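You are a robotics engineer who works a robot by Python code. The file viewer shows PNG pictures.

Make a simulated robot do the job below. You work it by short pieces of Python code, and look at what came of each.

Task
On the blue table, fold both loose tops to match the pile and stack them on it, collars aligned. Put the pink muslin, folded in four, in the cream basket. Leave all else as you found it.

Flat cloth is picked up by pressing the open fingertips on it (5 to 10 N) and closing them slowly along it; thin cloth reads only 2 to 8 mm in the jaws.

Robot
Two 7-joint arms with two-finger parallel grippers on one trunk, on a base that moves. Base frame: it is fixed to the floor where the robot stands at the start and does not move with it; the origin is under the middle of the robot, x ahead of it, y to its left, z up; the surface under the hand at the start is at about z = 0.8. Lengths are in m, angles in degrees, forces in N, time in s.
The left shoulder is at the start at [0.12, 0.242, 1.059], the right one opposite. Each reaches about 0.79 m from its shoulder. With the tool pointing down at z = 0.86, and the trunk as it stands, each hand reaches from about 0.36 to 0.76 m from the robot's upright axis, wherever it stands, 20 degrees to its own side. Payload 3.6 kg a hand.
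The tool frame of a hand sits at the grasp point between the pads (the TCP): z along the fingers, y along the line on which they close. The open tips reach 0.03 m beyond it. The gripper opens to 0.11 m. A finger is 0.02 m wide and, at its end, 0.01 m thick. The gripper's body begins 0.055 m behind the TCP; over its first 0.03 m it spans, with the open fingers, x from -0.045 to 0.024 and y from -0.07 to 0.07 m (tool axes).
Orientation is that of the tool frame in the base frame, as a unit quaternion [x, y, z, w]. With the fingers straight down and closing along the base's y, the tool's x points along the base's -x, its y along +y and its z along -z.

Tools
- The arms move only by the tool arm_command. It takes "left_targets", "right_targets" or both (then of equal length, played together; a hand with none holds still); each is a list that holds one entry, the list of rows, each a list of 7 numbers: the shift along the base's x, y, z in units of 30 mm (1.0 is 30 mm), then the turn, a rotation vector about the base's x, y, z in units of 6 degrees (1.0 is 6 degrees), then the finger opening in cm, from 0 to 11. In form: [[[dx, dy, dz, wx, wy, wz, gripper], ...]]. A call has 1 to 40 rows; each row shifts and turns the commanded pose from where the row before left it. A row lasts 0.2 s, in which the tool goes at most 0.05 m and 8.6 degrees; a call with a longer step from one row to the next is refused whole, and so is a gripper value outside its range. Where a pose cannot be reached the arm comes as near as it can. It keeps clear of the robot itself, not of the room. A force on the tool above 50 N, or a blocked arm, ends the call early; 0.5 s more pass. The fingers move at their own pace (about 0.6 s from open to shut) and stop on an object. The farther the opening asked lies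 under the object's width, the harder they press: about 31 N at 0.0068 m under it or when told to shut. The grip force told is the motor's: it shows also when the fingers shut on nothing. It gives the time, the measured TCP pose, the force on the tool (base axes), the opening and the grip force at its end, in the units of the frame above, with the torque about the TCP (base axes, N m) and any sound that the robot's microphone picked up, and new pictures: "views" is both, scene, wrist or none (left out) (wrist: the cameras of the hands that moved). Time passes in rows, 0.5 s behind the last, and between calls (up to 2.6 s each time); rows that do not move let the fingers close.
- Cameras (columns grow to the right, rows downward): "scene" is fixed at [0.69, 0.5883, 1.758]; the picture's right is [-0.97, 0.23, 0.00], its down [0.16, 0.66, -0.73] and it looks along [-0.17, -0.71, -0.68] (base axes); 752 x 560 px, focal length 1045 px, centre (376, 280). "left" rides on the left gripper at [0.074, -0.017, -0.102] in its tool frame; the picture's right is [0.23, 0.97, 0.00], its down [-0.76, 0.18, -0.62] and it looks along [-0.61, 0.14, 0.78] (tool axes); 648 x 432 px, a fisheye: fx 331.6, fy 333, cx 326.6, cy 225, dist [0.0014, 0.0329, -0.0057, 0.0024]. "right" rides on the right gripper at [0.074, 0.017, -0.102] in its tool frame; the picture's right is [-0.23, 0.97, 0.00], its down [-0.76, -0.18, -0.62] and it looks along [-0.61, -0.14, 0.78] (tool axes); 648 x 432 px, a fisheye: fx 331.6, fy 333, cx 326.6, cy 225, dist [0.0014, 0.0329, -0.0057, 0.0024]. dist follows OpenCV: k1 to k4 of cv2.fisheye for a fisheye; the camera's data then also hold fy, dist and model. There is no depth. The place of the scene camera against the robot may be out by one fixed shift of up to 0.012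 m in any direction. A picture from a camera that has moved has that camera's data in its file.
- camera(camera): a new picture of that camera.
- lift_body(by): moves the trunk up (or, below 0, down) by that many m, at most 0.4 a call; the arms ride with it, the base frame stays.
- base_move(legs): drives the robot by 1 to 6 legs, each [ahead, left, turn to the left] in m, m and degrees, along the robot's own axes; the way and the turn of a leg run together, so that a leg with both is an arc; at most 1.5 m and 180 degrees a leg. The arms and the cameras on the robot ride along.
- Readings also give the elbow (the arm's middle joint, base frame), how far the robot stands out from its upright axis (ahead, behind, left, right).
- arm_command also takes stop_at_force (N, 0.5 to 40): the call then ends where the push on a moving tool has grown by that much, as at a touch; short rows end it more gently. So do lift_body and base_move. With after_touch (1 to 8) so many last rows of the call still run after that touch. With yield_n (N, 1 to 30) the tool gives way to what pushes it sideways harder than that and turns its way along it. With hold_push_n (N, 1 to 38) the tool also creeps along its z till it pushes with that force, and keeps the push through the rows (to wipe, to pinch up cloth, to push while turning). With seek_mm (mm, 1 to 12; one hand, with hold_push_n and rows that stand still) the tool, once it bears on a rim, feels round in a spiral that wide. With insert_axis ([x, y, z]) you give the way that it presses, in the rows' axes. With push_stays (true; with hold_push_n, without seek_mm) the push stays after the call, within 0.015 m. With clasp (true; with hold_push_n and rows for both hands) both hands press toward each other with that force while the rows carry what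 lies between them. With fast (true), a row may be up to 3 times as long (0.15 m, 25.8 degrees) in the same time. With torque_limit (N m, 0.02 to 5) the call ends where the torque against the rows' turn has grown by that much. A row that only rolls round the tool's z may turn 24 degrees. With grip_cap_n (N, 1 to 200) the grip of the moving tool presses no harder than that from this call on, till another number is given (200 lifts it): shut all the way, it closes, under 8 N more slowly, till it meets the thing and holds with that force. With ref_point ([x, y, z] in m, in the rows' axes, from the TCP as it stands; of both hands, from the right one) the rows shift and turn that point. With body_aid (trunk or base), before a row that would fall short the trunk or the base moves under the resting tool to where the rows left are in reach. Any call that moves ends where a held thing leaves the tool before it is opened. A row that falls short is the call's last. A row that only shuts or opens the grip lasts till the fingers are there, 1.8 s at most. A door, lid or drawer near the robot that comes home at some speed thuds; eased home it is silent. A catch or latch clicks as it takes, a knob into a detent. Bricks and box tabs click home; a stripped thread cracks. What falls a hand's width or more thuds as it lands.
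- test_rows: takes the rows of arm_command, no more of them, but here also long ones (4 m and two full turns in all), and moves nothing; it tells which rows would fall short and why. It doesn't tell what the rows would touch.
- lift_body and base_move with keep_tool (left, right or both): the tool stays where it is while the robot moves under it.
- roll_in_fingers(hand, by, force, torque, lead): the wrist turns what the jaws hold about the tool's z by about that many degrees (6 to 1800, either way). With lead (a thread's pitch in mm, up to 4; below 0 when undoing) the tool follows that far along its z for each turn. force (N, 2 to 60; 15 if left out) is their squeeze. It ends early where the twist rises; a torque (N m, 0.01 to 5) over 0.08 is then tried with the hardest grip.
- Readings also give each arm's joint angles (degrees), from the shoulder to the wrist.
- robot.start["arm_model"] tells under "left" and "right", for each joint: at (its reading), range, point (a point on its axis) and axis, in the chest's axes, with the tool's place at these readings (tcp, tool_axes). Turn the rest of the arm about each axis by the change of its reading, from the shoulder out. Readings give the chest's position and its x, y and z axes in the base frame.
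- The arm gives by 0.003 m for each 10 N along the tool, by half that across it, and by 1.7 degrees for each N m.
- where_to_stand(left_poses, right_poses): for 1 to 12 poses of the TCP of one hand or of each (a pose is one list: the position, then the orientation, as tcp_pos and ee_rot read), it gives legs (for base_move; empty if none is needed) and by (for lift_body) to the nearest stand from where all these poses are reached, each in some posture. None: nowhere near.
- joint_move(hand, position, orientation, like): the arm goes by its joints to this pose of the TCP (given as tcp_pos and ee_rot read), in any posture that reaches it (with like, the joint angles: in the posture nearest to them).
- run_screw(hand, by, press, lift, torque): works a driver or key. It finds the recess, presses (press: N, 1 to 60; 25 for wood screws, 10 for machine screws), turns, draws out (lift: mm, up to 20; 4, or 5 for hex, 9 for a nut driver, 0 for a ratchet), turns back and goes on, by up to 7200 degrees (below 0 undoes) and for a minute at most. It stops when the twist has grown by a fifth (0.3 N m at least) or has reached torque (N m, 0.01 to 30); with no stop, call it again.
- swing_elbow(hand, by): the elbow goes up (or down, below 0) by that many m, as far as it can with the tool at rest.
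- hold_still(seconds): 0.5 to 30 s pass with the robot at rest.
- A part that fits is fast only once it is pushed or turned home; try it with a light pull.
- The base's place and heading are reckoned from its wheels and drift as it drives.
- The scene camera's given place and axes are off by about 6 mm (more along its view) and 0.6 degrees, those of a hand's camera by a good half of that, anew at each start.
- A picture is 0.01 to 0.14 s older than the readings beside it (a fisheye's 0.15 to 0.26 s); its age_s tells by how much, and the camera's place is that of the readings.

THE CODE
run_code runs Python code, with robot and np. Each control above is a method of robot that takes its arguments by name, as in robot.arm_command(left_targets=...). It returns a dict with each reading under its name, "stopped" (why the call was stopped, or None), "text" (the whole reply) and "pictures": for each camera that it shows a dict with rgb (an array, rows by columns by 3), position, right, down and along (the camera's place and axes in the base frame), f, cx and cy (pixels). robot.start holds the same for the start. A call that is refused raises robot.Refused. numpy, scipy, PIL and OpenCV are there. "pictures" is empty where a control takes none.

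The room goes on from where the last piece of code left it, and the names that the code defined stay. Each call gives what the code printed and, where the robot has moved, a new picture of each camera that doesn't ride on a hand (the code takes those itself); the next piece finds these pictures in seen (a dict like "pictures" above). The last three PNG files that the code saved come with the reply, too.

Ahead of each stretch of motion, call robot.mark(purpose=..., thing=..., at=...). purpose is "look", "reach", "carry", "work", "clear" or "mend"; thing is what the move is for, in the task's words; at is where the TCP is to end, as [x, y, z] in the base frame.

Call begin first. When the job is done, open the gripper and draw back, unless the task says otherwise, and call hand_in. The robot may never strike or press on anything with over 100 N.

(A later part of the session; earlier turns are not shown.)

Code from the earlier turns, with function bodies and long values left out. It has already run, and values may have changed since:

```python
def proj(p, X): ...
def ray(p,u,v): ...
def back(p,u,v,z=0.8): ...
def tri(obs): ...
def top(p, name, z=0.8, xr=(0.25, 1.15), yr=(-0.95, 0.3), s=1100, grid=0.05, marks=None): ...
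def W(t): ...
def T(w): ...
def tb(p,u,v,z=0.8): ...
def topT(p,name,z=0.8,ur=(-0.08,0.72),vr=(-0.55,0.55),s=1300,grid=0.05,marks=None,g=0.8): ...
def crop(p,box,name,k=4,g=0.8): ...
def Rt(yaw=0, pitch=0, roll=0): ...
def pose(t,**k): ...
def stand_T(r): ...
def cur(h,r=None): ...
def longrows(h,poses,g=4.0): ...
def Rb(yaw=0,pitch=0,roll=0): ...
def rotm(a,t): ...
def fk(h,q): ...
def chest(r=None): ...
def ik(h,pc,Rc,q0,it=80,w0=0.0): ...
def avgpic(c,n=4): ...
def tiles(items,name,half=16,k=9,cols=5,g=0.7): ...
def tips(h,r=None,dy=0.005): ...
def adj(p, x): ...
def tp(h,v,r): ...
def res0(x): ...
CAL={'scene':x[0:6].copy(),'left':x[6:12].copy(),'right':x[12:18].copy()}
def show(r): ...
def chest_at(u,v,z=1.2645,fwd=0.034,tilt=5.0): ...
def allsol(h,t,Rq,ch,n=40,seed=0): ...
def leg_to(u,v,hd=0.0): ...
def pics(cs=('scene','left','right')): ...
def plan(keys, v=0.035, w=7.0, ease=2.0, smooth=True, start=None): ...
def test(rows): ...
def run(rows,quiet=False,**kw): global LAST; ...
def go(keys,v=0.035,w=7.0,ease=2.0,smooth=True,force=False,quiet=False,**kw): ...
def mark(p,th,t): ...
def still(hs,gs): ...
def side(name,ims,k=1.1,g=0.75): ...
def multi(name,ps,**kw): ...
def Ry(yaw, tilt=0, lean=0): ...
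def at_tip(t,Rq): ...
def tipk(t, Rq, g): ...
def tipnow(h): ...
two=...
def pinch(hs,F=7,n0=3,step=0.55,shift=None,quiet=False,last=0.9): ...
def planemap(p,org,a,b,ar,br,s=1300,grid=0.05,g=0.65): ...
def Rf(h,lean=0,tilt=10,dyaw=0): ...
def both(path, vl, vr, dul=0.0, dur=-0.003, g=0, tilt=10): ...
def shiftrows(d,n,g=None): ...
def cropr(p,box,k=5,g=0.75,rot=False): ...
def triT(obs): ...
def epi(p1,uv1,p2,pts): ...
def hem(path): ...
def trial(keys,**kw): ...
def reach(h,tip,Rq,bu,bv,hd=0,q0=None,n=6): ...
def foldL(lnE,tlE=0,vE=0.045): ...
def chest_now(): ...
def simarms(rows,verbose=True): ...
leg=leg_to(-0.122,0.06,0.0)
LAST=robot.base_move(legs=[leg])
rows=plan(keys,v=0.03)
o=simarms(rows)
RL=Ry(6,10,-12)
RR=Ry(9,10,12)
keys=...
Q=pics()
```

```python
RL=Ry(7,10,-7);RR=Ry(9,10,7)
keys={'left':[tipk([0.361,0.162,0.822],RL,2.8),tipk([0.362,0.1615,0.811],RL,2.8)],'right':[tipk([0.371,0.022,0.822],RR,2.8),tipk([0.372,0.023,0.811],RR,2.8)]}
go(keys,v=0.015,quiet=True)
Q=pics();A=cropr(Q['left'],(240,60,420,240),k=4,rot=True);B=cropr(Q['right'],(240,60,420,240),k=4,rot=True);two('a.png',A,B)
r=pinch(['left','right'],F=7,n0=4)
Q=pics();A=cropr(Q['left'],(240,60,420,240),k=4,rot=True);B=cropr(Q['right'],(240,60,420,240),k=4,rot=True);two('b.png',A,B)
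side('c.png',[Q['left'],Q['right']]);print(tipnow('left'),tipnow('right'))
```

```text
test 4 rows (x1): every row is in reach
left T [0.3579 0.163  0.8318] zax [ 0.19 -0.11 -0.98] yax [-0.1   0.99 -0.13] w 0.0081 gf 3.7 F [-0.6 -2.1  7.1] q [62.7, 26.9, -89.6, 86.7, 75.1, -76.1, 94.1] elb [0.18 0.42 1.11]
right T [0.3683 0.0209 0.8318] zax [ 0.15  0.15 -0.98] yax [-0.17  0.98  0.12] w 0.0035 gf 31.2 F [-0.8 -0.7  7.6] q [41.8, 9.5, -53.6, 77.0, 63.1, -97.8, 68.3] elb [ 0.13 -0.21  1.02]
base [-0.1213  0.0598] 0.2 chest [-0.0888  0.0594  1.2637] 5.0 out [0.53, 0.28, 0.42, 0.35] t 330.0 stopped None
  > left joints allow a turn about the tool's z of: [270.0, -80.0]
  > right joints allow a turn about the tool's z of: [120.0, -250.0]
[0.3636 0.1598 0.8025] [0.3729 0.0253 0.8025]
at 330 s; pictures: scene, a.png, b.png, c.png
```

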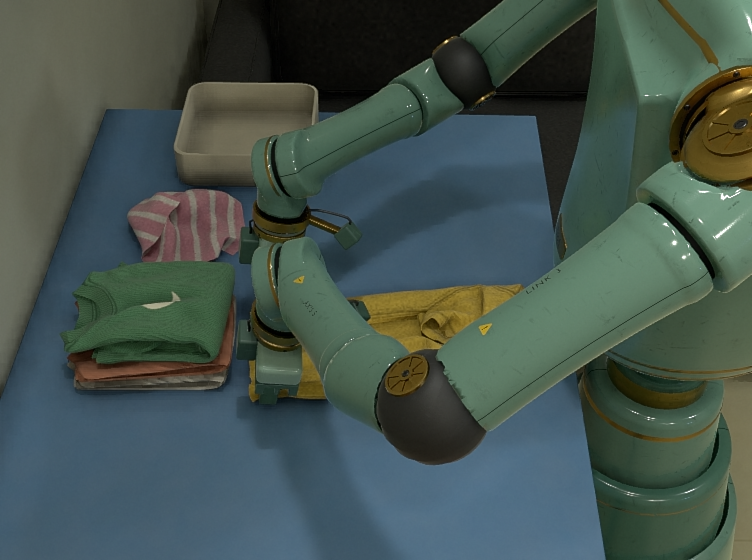

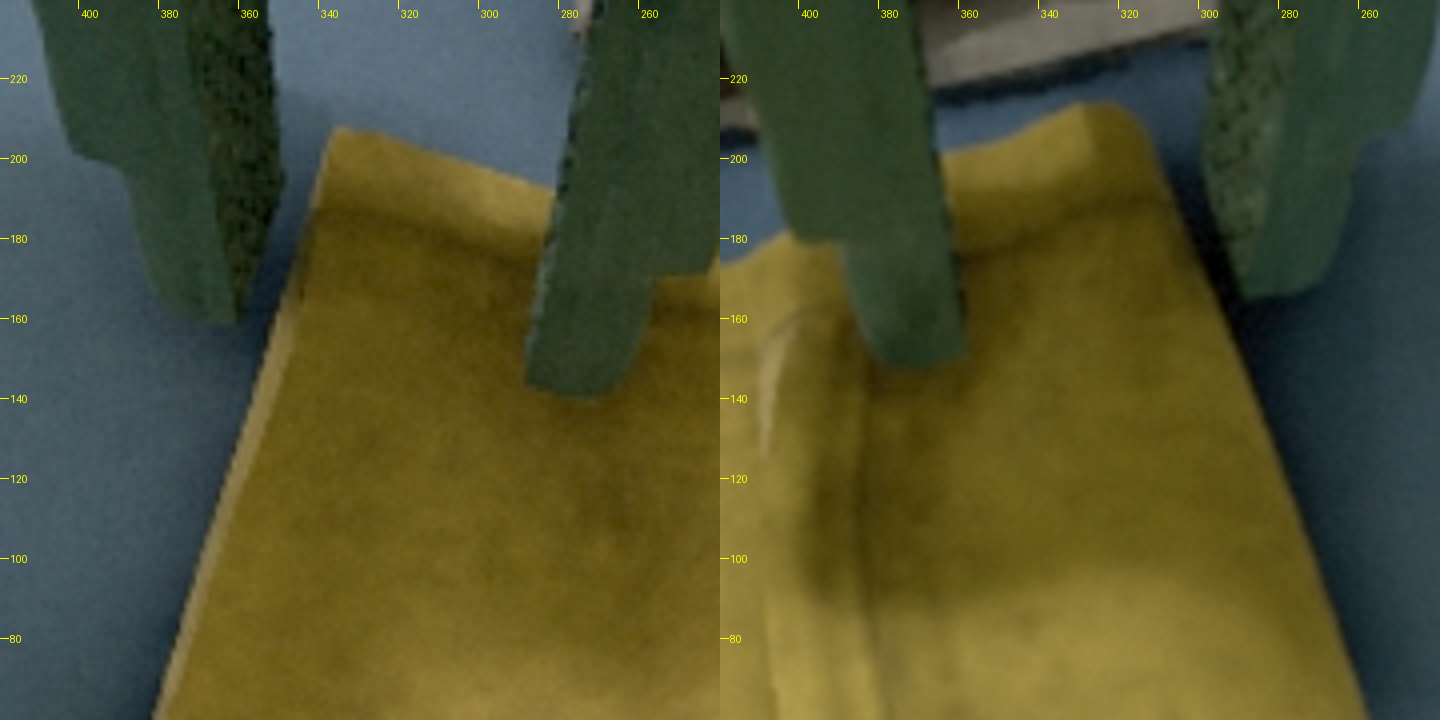

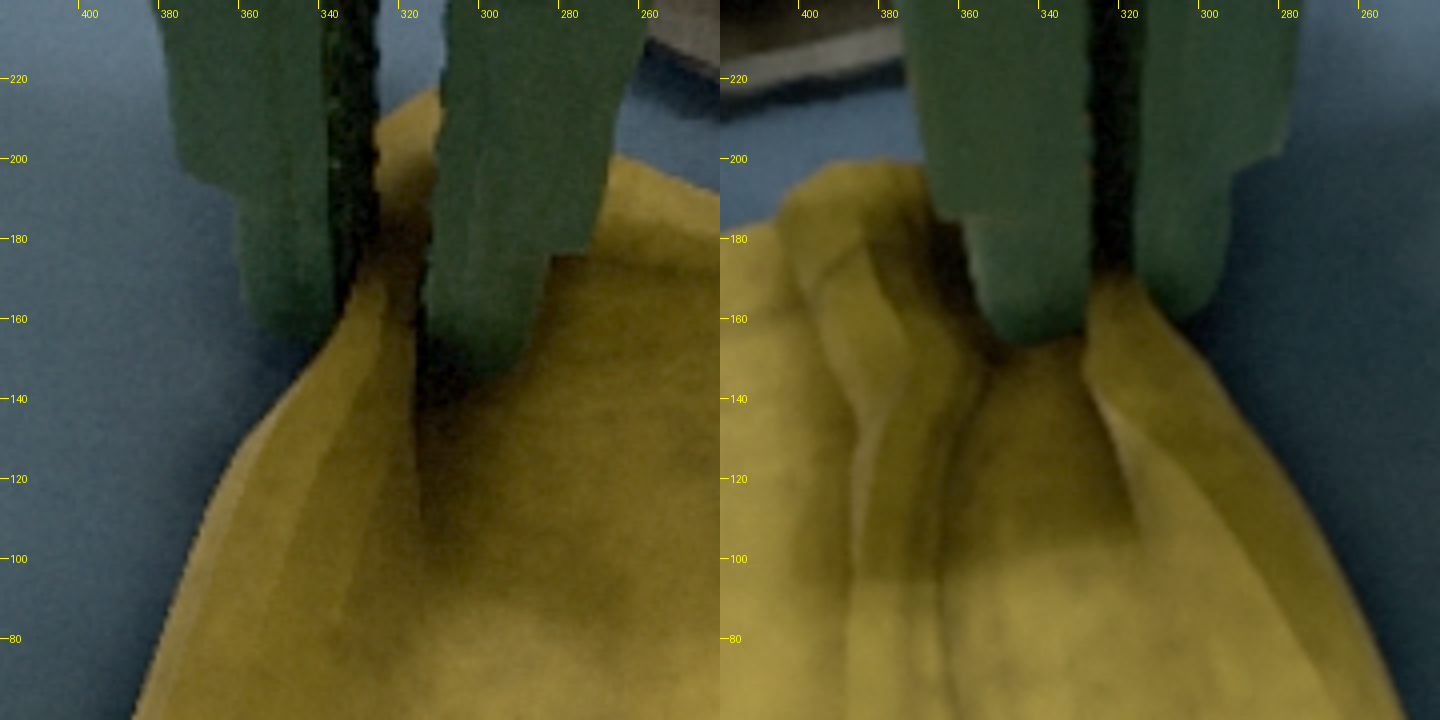

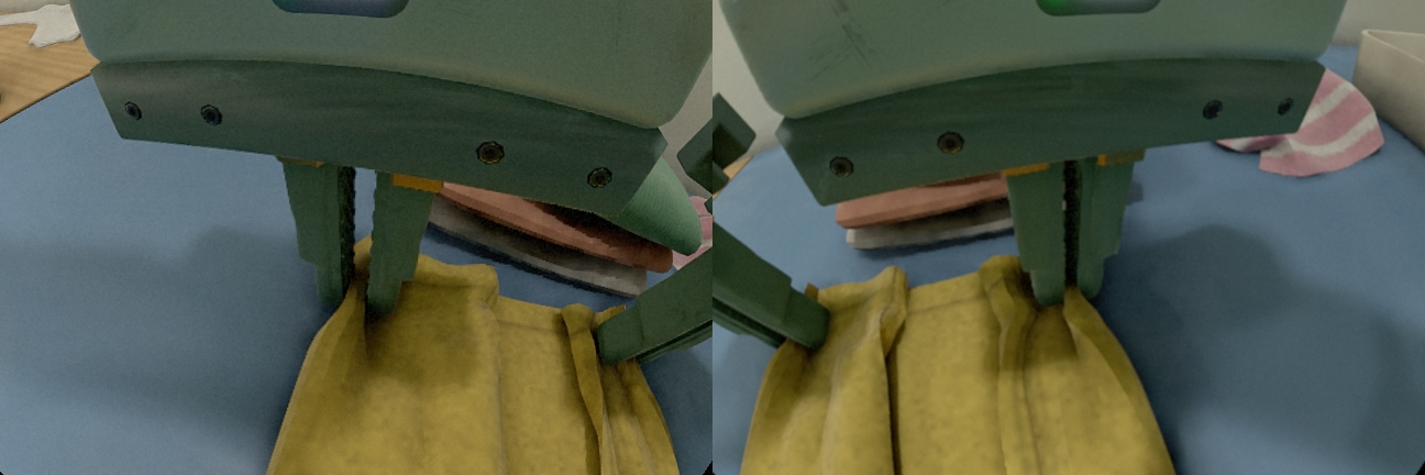

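```python
def sidegrip(path):
    # rows: u(left), du(right-left), centre v, half sep, z, tilt, yaw, inward lean
    return {'left':[tipk([u,c+s,z],Ry(y,t,-l),0) for u,du,c,s,z,t,y,l in path],'right':[tipk([u+du,c-s,z],Ry(y,t,l),0) for u,du,c,s,z,t,y,l in path]}
P1=[(0.362,0.008,0.092,0.068,0.83,14,7,8),(0.362,0.002,0.086,0.069,0.90,25,4,10),(0.378,-0.006,0.078,0.070,0.98,36,1,12),(0.405,-0.010,0.075,0.070,1.028,42,0,12)]
P2=[(0.455,-0.01,0.075,0.070,1.02,44,0,12),(0.505,-0.01,0.075,0.070,0.993,42,0,12),(0.548,-0.01,0.075,0.070,0.945,37,0,12),(0.570,-0.01,0.075,0.070,0.888,32,0,12)]
trial(sidegrip(P1+P2),v=0.028)
mark('carry','yellow top: hem half onto the stack',[0.385,0.145,1.05])
go(sidegrip(P1),v=0.028)
Q=pics()
side('c.png',[Q['left'],Q['right']]);crop(Q['scene'],(0,100,600,460),'a.png',k=2)
```

```text
test 19 rows (x1): every row is in reach
test 11 rows (x1): every row is in reach
left T [0.3866 0.1524 1.0455] zax [ 0.66 -0.19 -0.73] yax [ 0.13  0.98 -0.14] w 0.0032 gf 24.6 F [-0.2 -1.1 -0.2] q [75.9, 37.2, -83.2, 118.6, 60.9, -88.4, 105.9] elb [0.18 0.47 1.18]
right T [ 0.3756 -0.0019  1.0469] zax [ 0.65  0.21 -0.73] yax [-0.14  0.98  0.16] w 0.0032 gf 30.3 F [ 0.9 -1.1  0.2] q [43.2, 18.6, -46.2, 118.7, 55.7, -113.7, 89.1] elb [ 0.14 -0.26  1.04]
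base [-0.1213  0.0598] 0.2 chest [-0.0874  0.0594  1.2635] 5.0 out [0.53, 0.28, 0.47, 0.39] t 333.0 stopped None
  > left joints allow a turn about the tool's z of: [320.0, -120.0]
  > right joints allow a turn about the tool's z of: [110.0, -320.0]
at 334 s; pictures: scene, c.png, a.png
```

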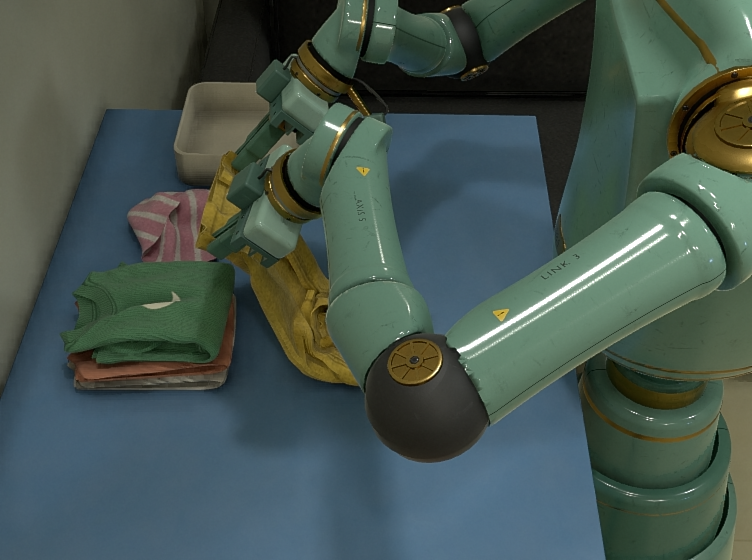

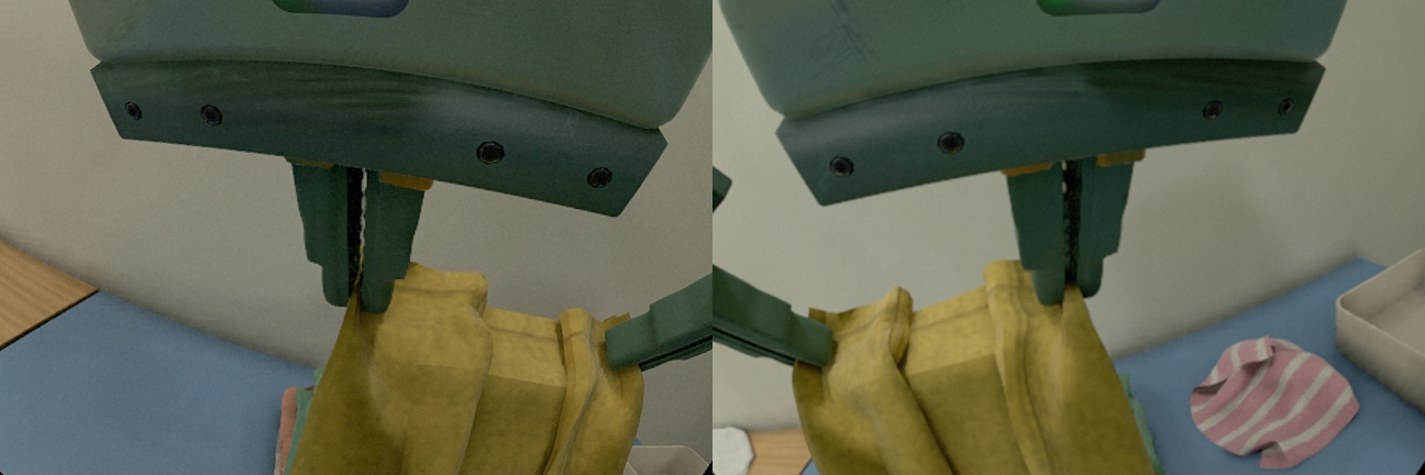

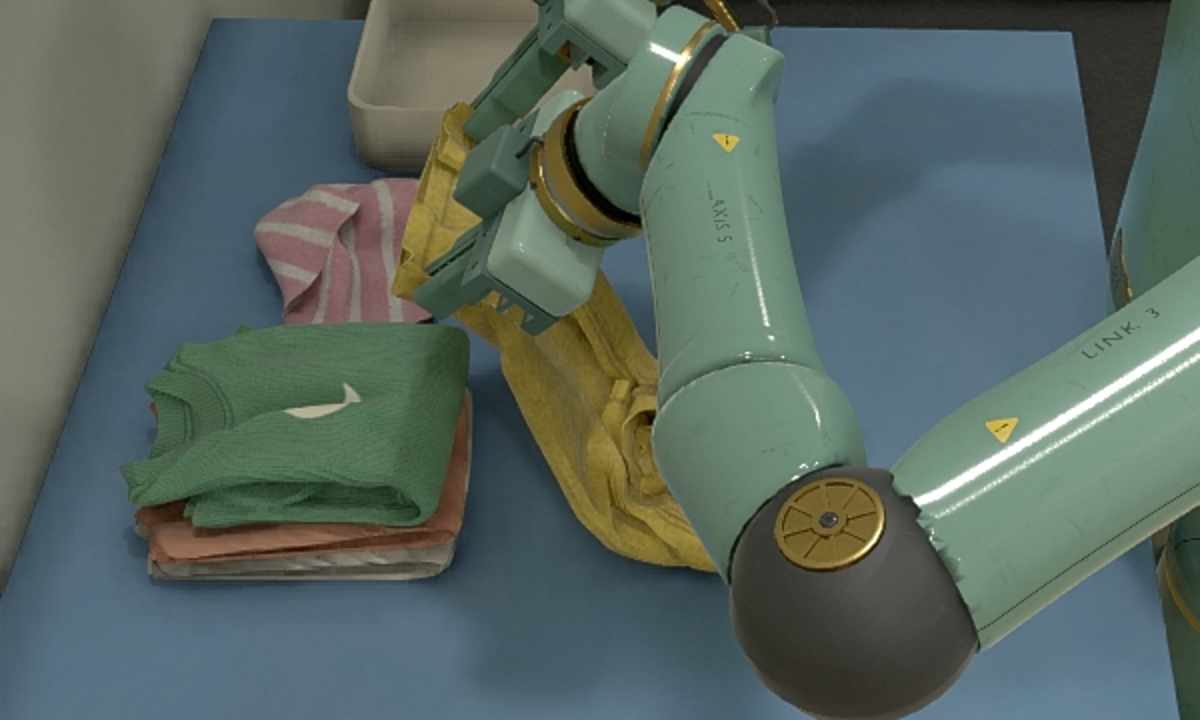

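```python
mark('carry','yellow top: hem half onto the stack',[0.555,0.15,0.915])
go(sidegrip([(0.455,-0.01,0.075,0.070,1.022,44,0,12),(0.508,-0.01,0.075,0.070,0.994,42,0,12),(0.549,-0.01,0.075,0.070,0.946,37,0,12),(0.568,-0.01,0.075,0.070,0.892,32,0,12)]),v=0.022)
Q=pics()
side('c.png',[Q['left'],Q['right']]);crop(Q['scene'],(0,140,560,460),'a.png',k=3)
```

```text
test 13 rows (x1): every row is in reach
left T [0.552  0.151  0.9168] zax [ 0.52 -0.22 -0.83] yax [ 0.11  0.98 -0.18] w 0.0032 gf 24.6 F [-0.5 -0.1 -0.1] q [72.5, 13.3, -83.5, 51.6, 73.1, -52.7, 55.7] elb [0.22 0.35 1.15]
right T [ 0.5424 -0.0015  0.917 ] zax [ 0.53  0.2  -0.83] yax [-0.11  0.98  0.17] w 0.0032 gf 30.8 F [ 0.8 -1.1  0.6] q [57.6, 5.1, -49.2, 54.1, 49.8, -68.7, 52.1] elb [ 0.19 -0.19  1.09]
base [-0.1213  0.0598] 0.2 chest [-0.0873  0.0594  1.2638] 5.0 out [0.7, 0.28, 0.35, 0.33] t 337.9 stopped None
  > left joints allow a turn about the tool's z of: [230.0, -120.0]
  > right joints allow a turn about the tool's z of: [150.0, -240.0]
at 338 s; pictures: scene, c.png, a.png
```

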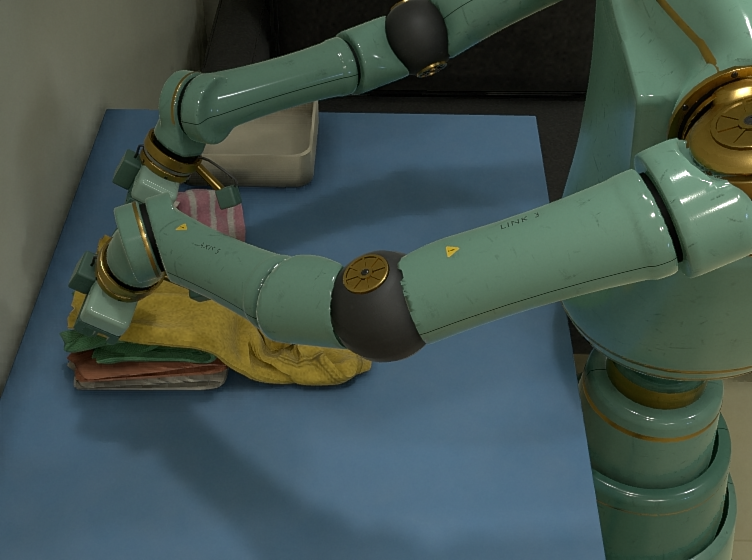

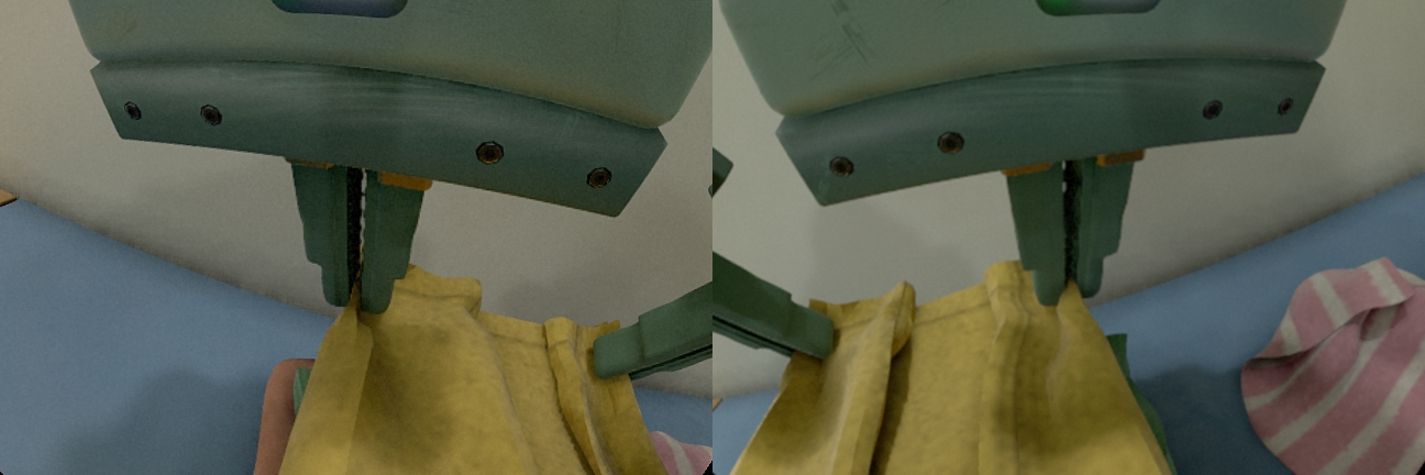

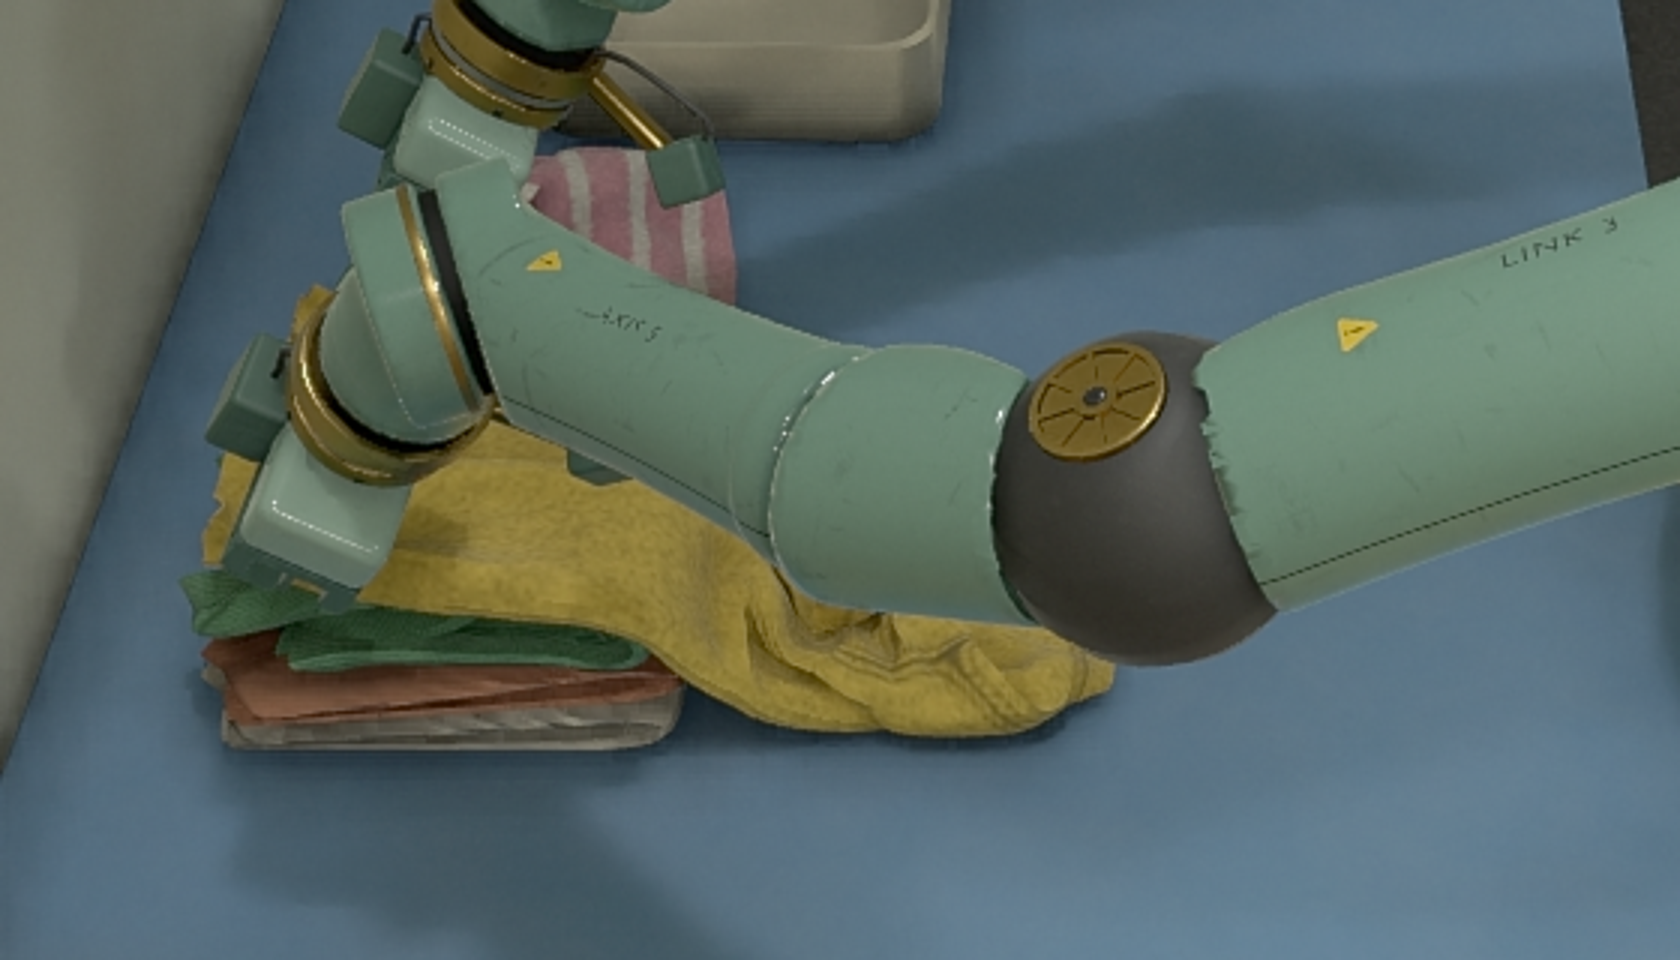

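```python
mark('clear','yellow top: hem half on the stack',[0.28,0.15,0.93])
def sg(u,s,z,t,l,g,c=0.075,du=-0.01): return tipk([u,c+s,z],Ry(0,t,-l),g),tipk([u+du,c-s,z],Ry(0,t,l),g)
K=[sg(0.571,0.071,0.878,31,12,0),sg(0.571,0.076,0.880,31,12,2.2),sg(0.569,0.084,0.895,31,11,2.4),sg(0.54,0.088,0.935,30,9,2.5)]
keys={'left':[k[0] for k in K],'right':[k[1] for k in K]}
keys['left']+=[tipk([0.40,0.16,0.945],Ry(-35,16,0),2.8),tipk([0.26,0.135,0.89],Rf('left',3,10),3.0)]
keys['right']+=[tipk([0.39,-0.01,0.945],Ry(35,16,0),2.8),tipk([0.255,0.0,0.89],Rf('right',3,10),3.0)]
vv=[0.008,0.002,0.012,0.03,0.045,0.04]
o=simarms(plan(keys,v=vv,w=8))
go(keys,v=vv,w=8)
Q=pics()
multi('a.png',[Q['scene'],Q['left'],Q['right']],z=0.812,ur=(0.15,0.65),vr=(-0.08,0.22),s=1700)
side('c.png',[Q['left'],Q['right']])
```

```text
min arm-arm 0.145 at row 21 [0.26 0.14 0.92] [ 0.25 -0.01  0.92]
test 21 rows (x1): every row is in reach
left T [0.2577 0.1403 0.92  ] zax [ 0.06 -0.18 -0.98] yax [1.   0.01 0.06] w 0.0281 gf 0.1 F [0.3 0.2 0. ] q [73.2, 34.0, -95.1, 114.7, 88.6, -85.1, 18.3] elb [0.19 0.45 1.16]
right T [ 0.2528 -0.005   0.9192] zax [ 0.05  0.17 -0.98] yax [-1.    0.01 -0.05] w 0.029 gf 0.1 F [ 0.3 -0.2  1.1] q [43.5, 25.8, -61.2, 114.2, 88.7, -119.0, 20.5] elb [ 0.13 -0.29  1.04]
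base [-0.1213  0.0598] 0.2 chest [-0.0875  0.0594  1.2634] 5.0 out [0.43, 0.28, 0.45, 0.42] t 342.5 stopped None
  > left joints allow a turn about the tool's z of: [190.0, -150.0]
  > right joints allow a turn about the tool's z of: [150.0, -190.0]
at 343 s; pictures: scene, a.png, c.png
```

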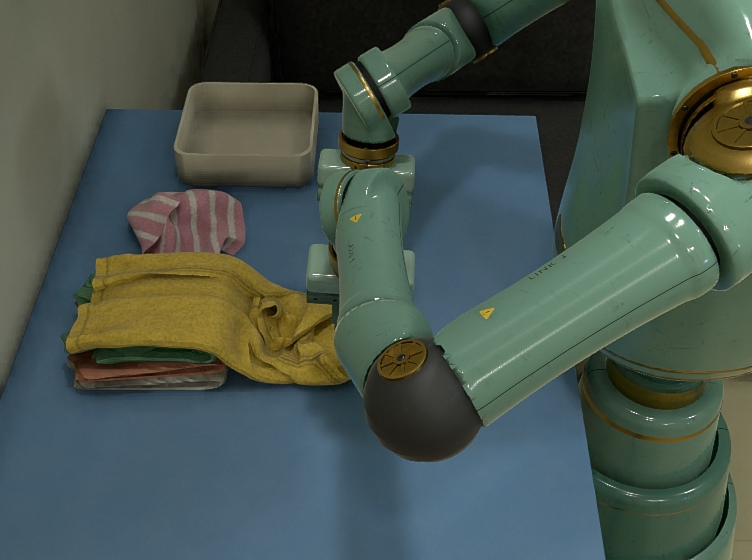

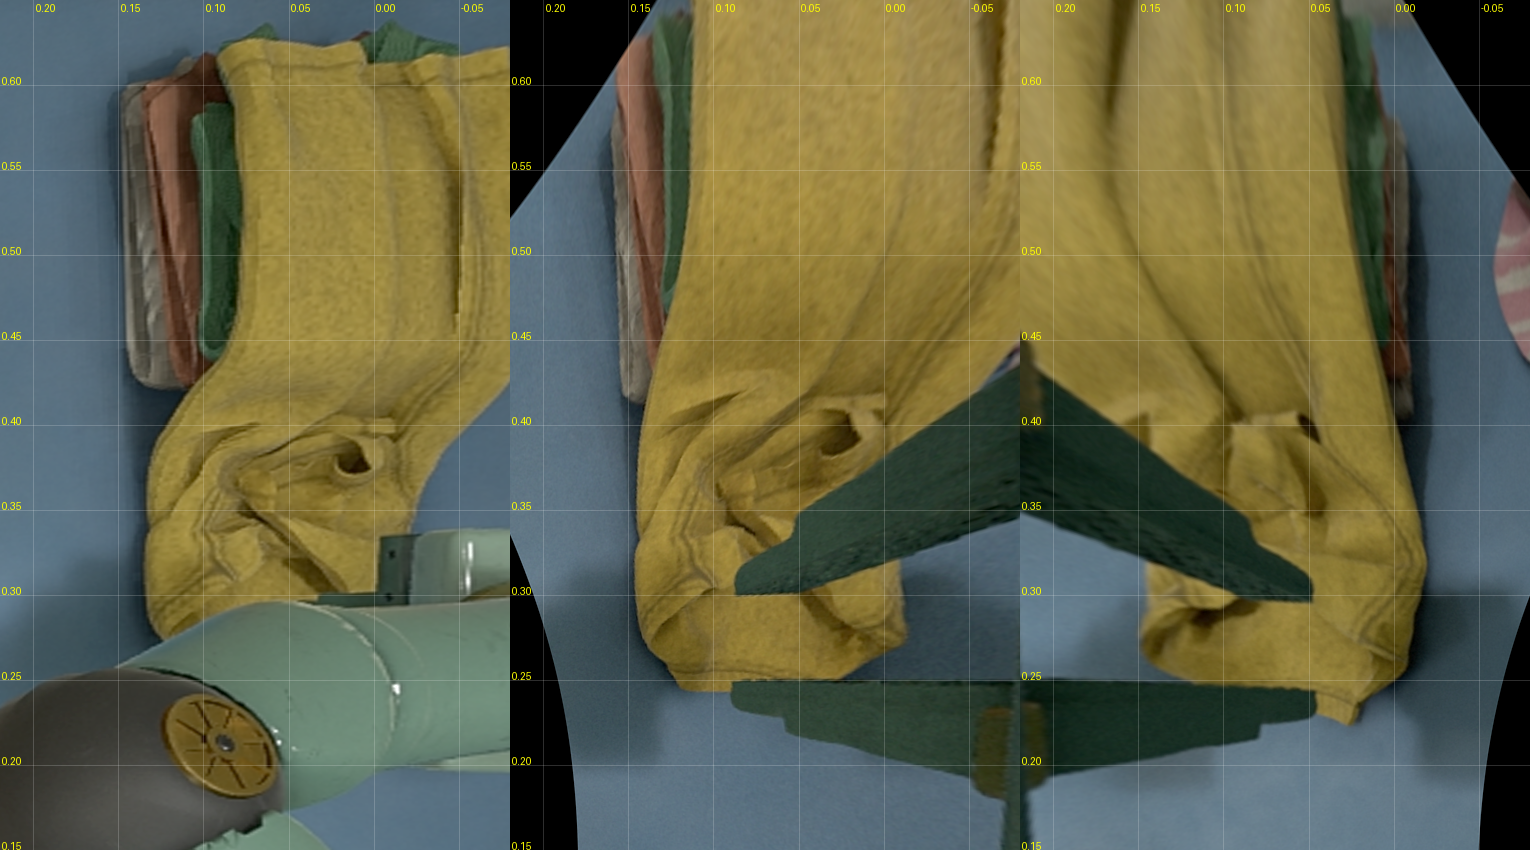

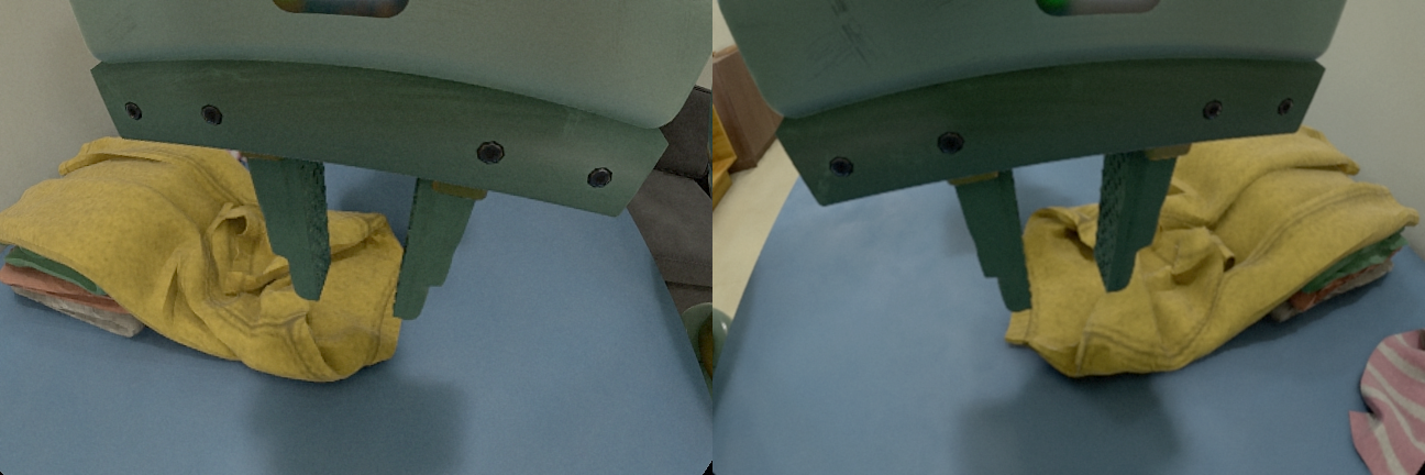

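```python
pl=adj(avgpic('left'),CAL['left']);pr=adj(avgpic('right'),CAL['right'])
two('a.png',cropr(pl,(260,60,460,260),k=4,rot=True,g=0.65),cropr(pr,(200,60,400,260),k=4,rot=True,g=0.65))
multi('b.png',[pl,pr],z=0.805,ur=(0.2,0.36),vr=(-0.05,0.18),s=3300,grid=0.02,g=0.65)
topT(Q['scene'],'c.png',z=0.885,ur=(0.38,0.66),vr=(-0.08,0.22),s=2500,grid=0.02)
```

```text
at 343 s; pictures: a.png, b.png, c.png
```

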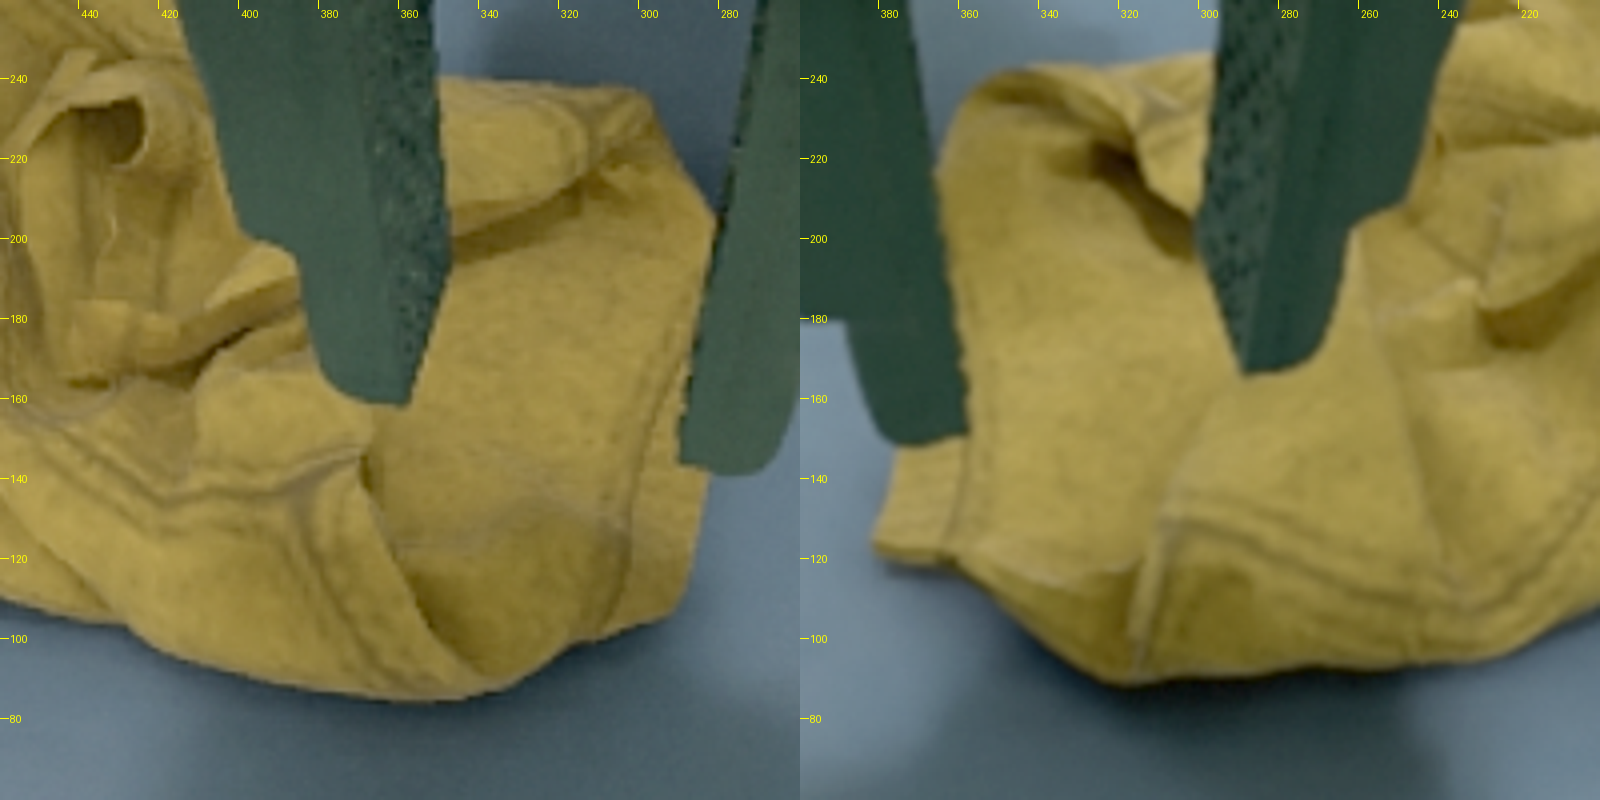

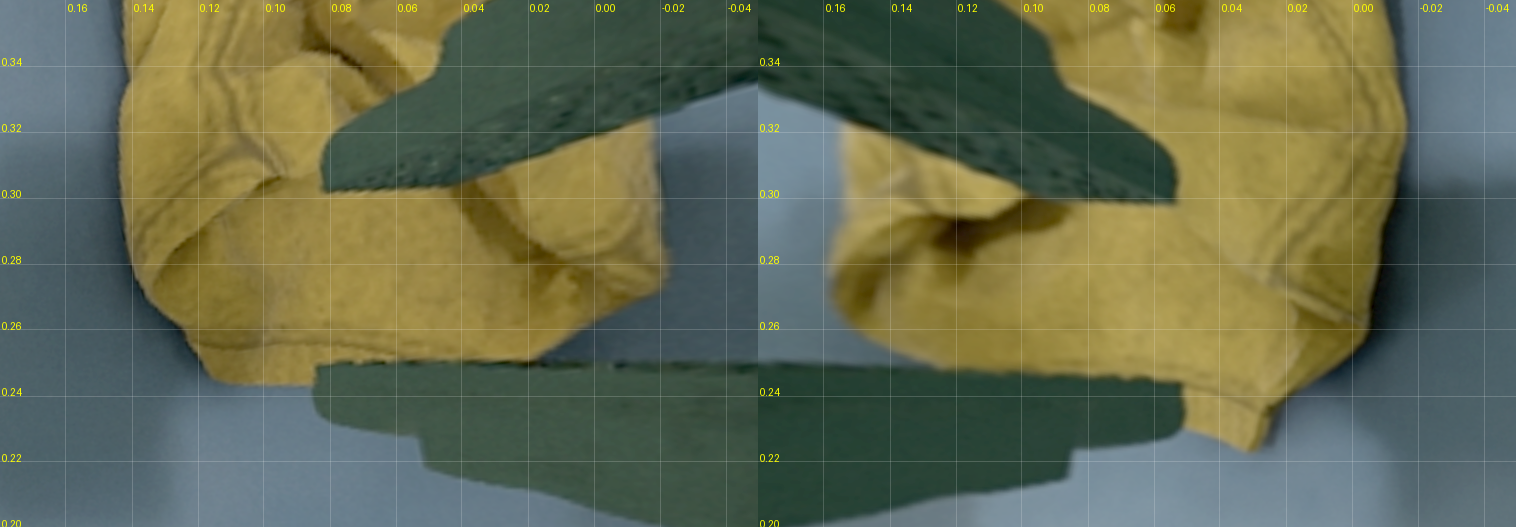

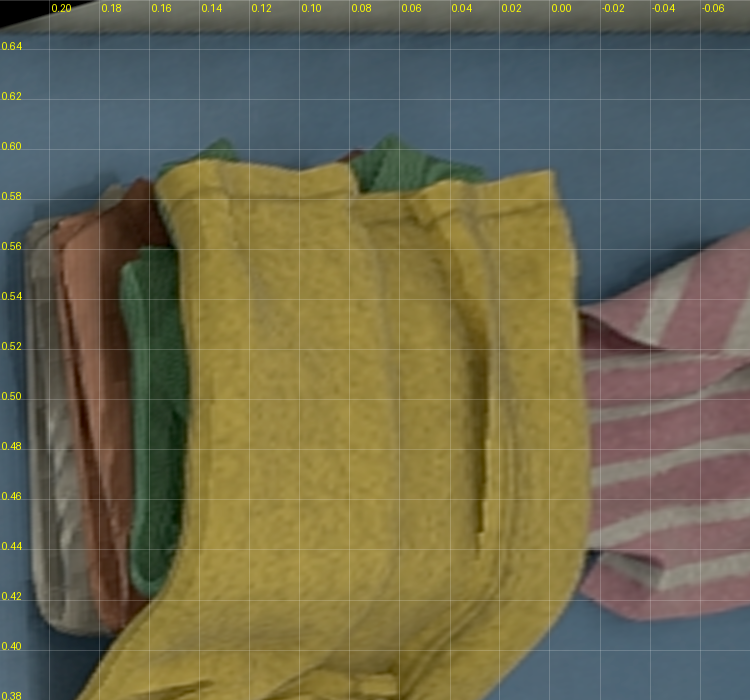

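```python
mark('reach','yellow top: shoulder corners',[0.27,0.137,0.832])
RL=Rf('left',4,10);RR=Rf('right',4,10)
keys={'left':[tipk([0.269,0.132,0.845],RL,3.6),tipk([0.271,0.131,0.813],RL,3.6)],'right':[tipk([0.256,0.0,0.845],RR,3.6),tipk([0.258,0.001,0.813],RR,3.6)]}
go(keys,v=[0.025,0.015],quiet=True)
Q=pics();two('a.png',cropr(Q['left'],(240,60,440,260),k=4,rot=True,g=0.65),cropr(Q['right'],(220,60,420,260),k=4,rot=True,g=0.65))
```

```text
test 7 rows (x1): every row is in reach
at 345 s; pictures: scene, a.png
```

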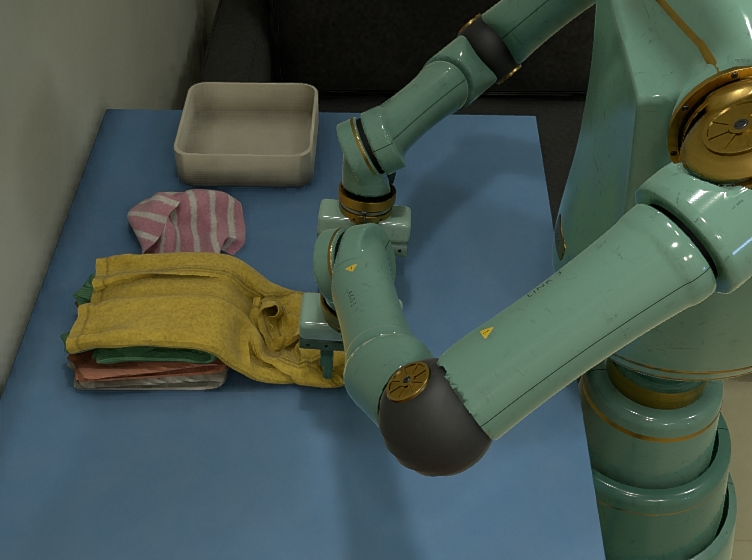

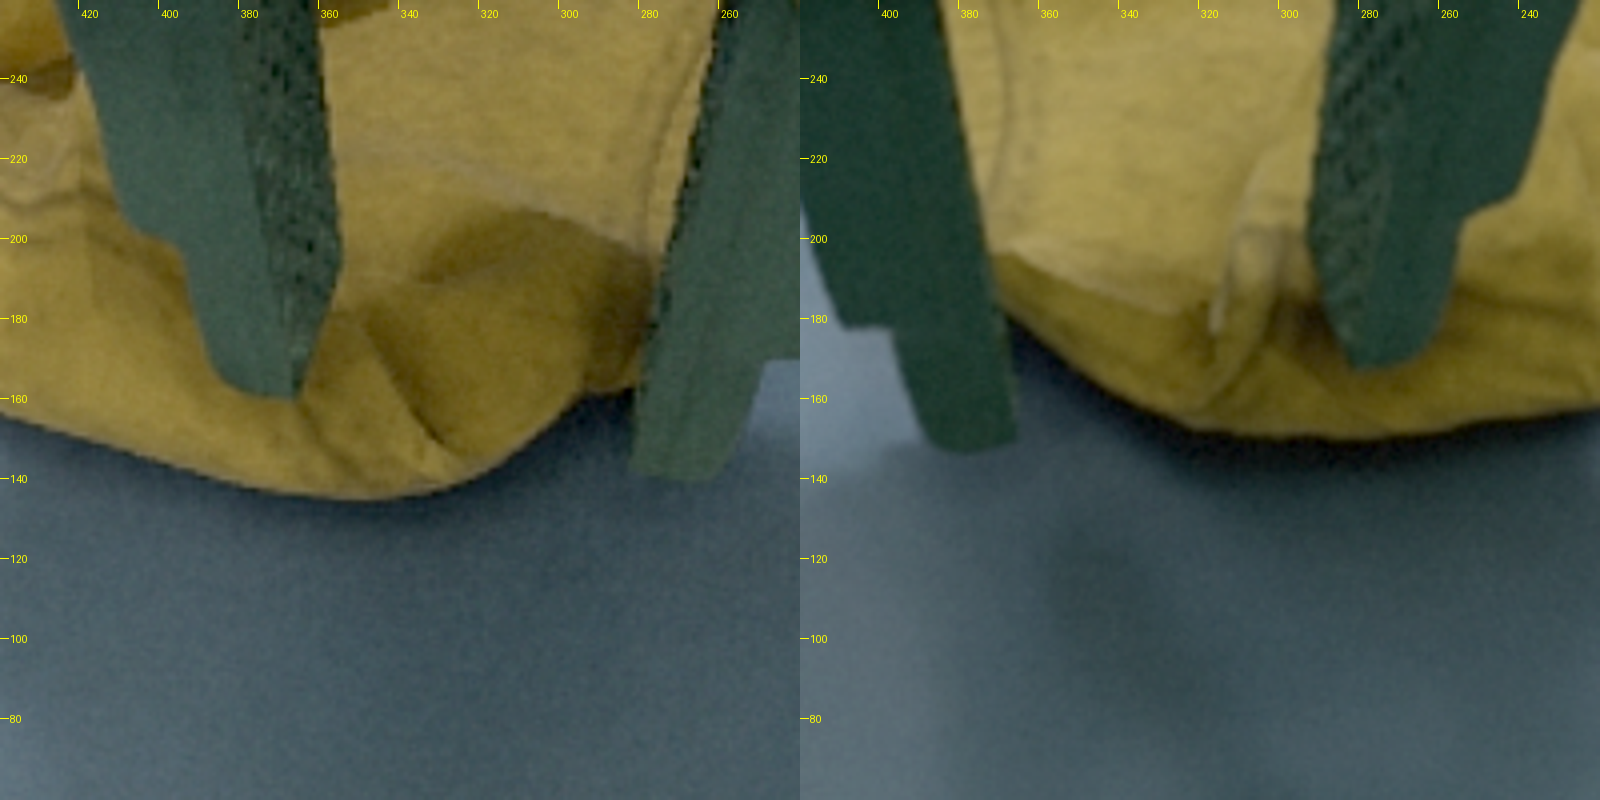

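```python
r=pinch(['left','right'],F=7,n0=4)
Q=pics();two('a.png',cropr(Q['left'],(240,60,440,260),k=4,rot=True,g=0.65),cropr(Q['right'],(220,60,420,260),k=4,rot=True,g=0.65))
side('c.png',[Q['left'],Q['right']]);print(tipnow('left'),tipnow('right'))
```

```text
left T [0.2713 0.1339 0.8327] zax [ 0.07 -0.18 -0.98] yax [1.   0.01 0.07] w 0.0087 gf 3.8 F [-0.   1.7  7.5] q [63.3, 29.2, -96.2, 100.6, 77.3, -75.8, 9.1] elb [0.17 0.43 1.11]
right T [ 0.2572 -0.003   0.8323] zax [ 0.07  0.17 -0.98] yax [-1.    0.02 -0.07] w 0.0032 gf 26.9 F [ 0.2 -0.6  6.5] q [35.0, 23.5, -61.9, 102.6, 70.7, -103.0, 4.7] elb [ 0.09 -0.28  1.01]
base [-0.1213  0.0598] 0.2 chest [-0.0882  0.0598  1.2632] 5.0 out [0.44, 0.28, 0.43, 0.41] t 352.0 stopped None
  > left joints allow a turn about the tool's z of: [190.0, -170.0]
  > right joints allow a turn about the tool's z of: [190.0, -180.0]
[0.2734 0.1286 0.8032] [0.2593 0.0022 0.8028]
at 352 s; pictures: scene, a.png, c.png
```

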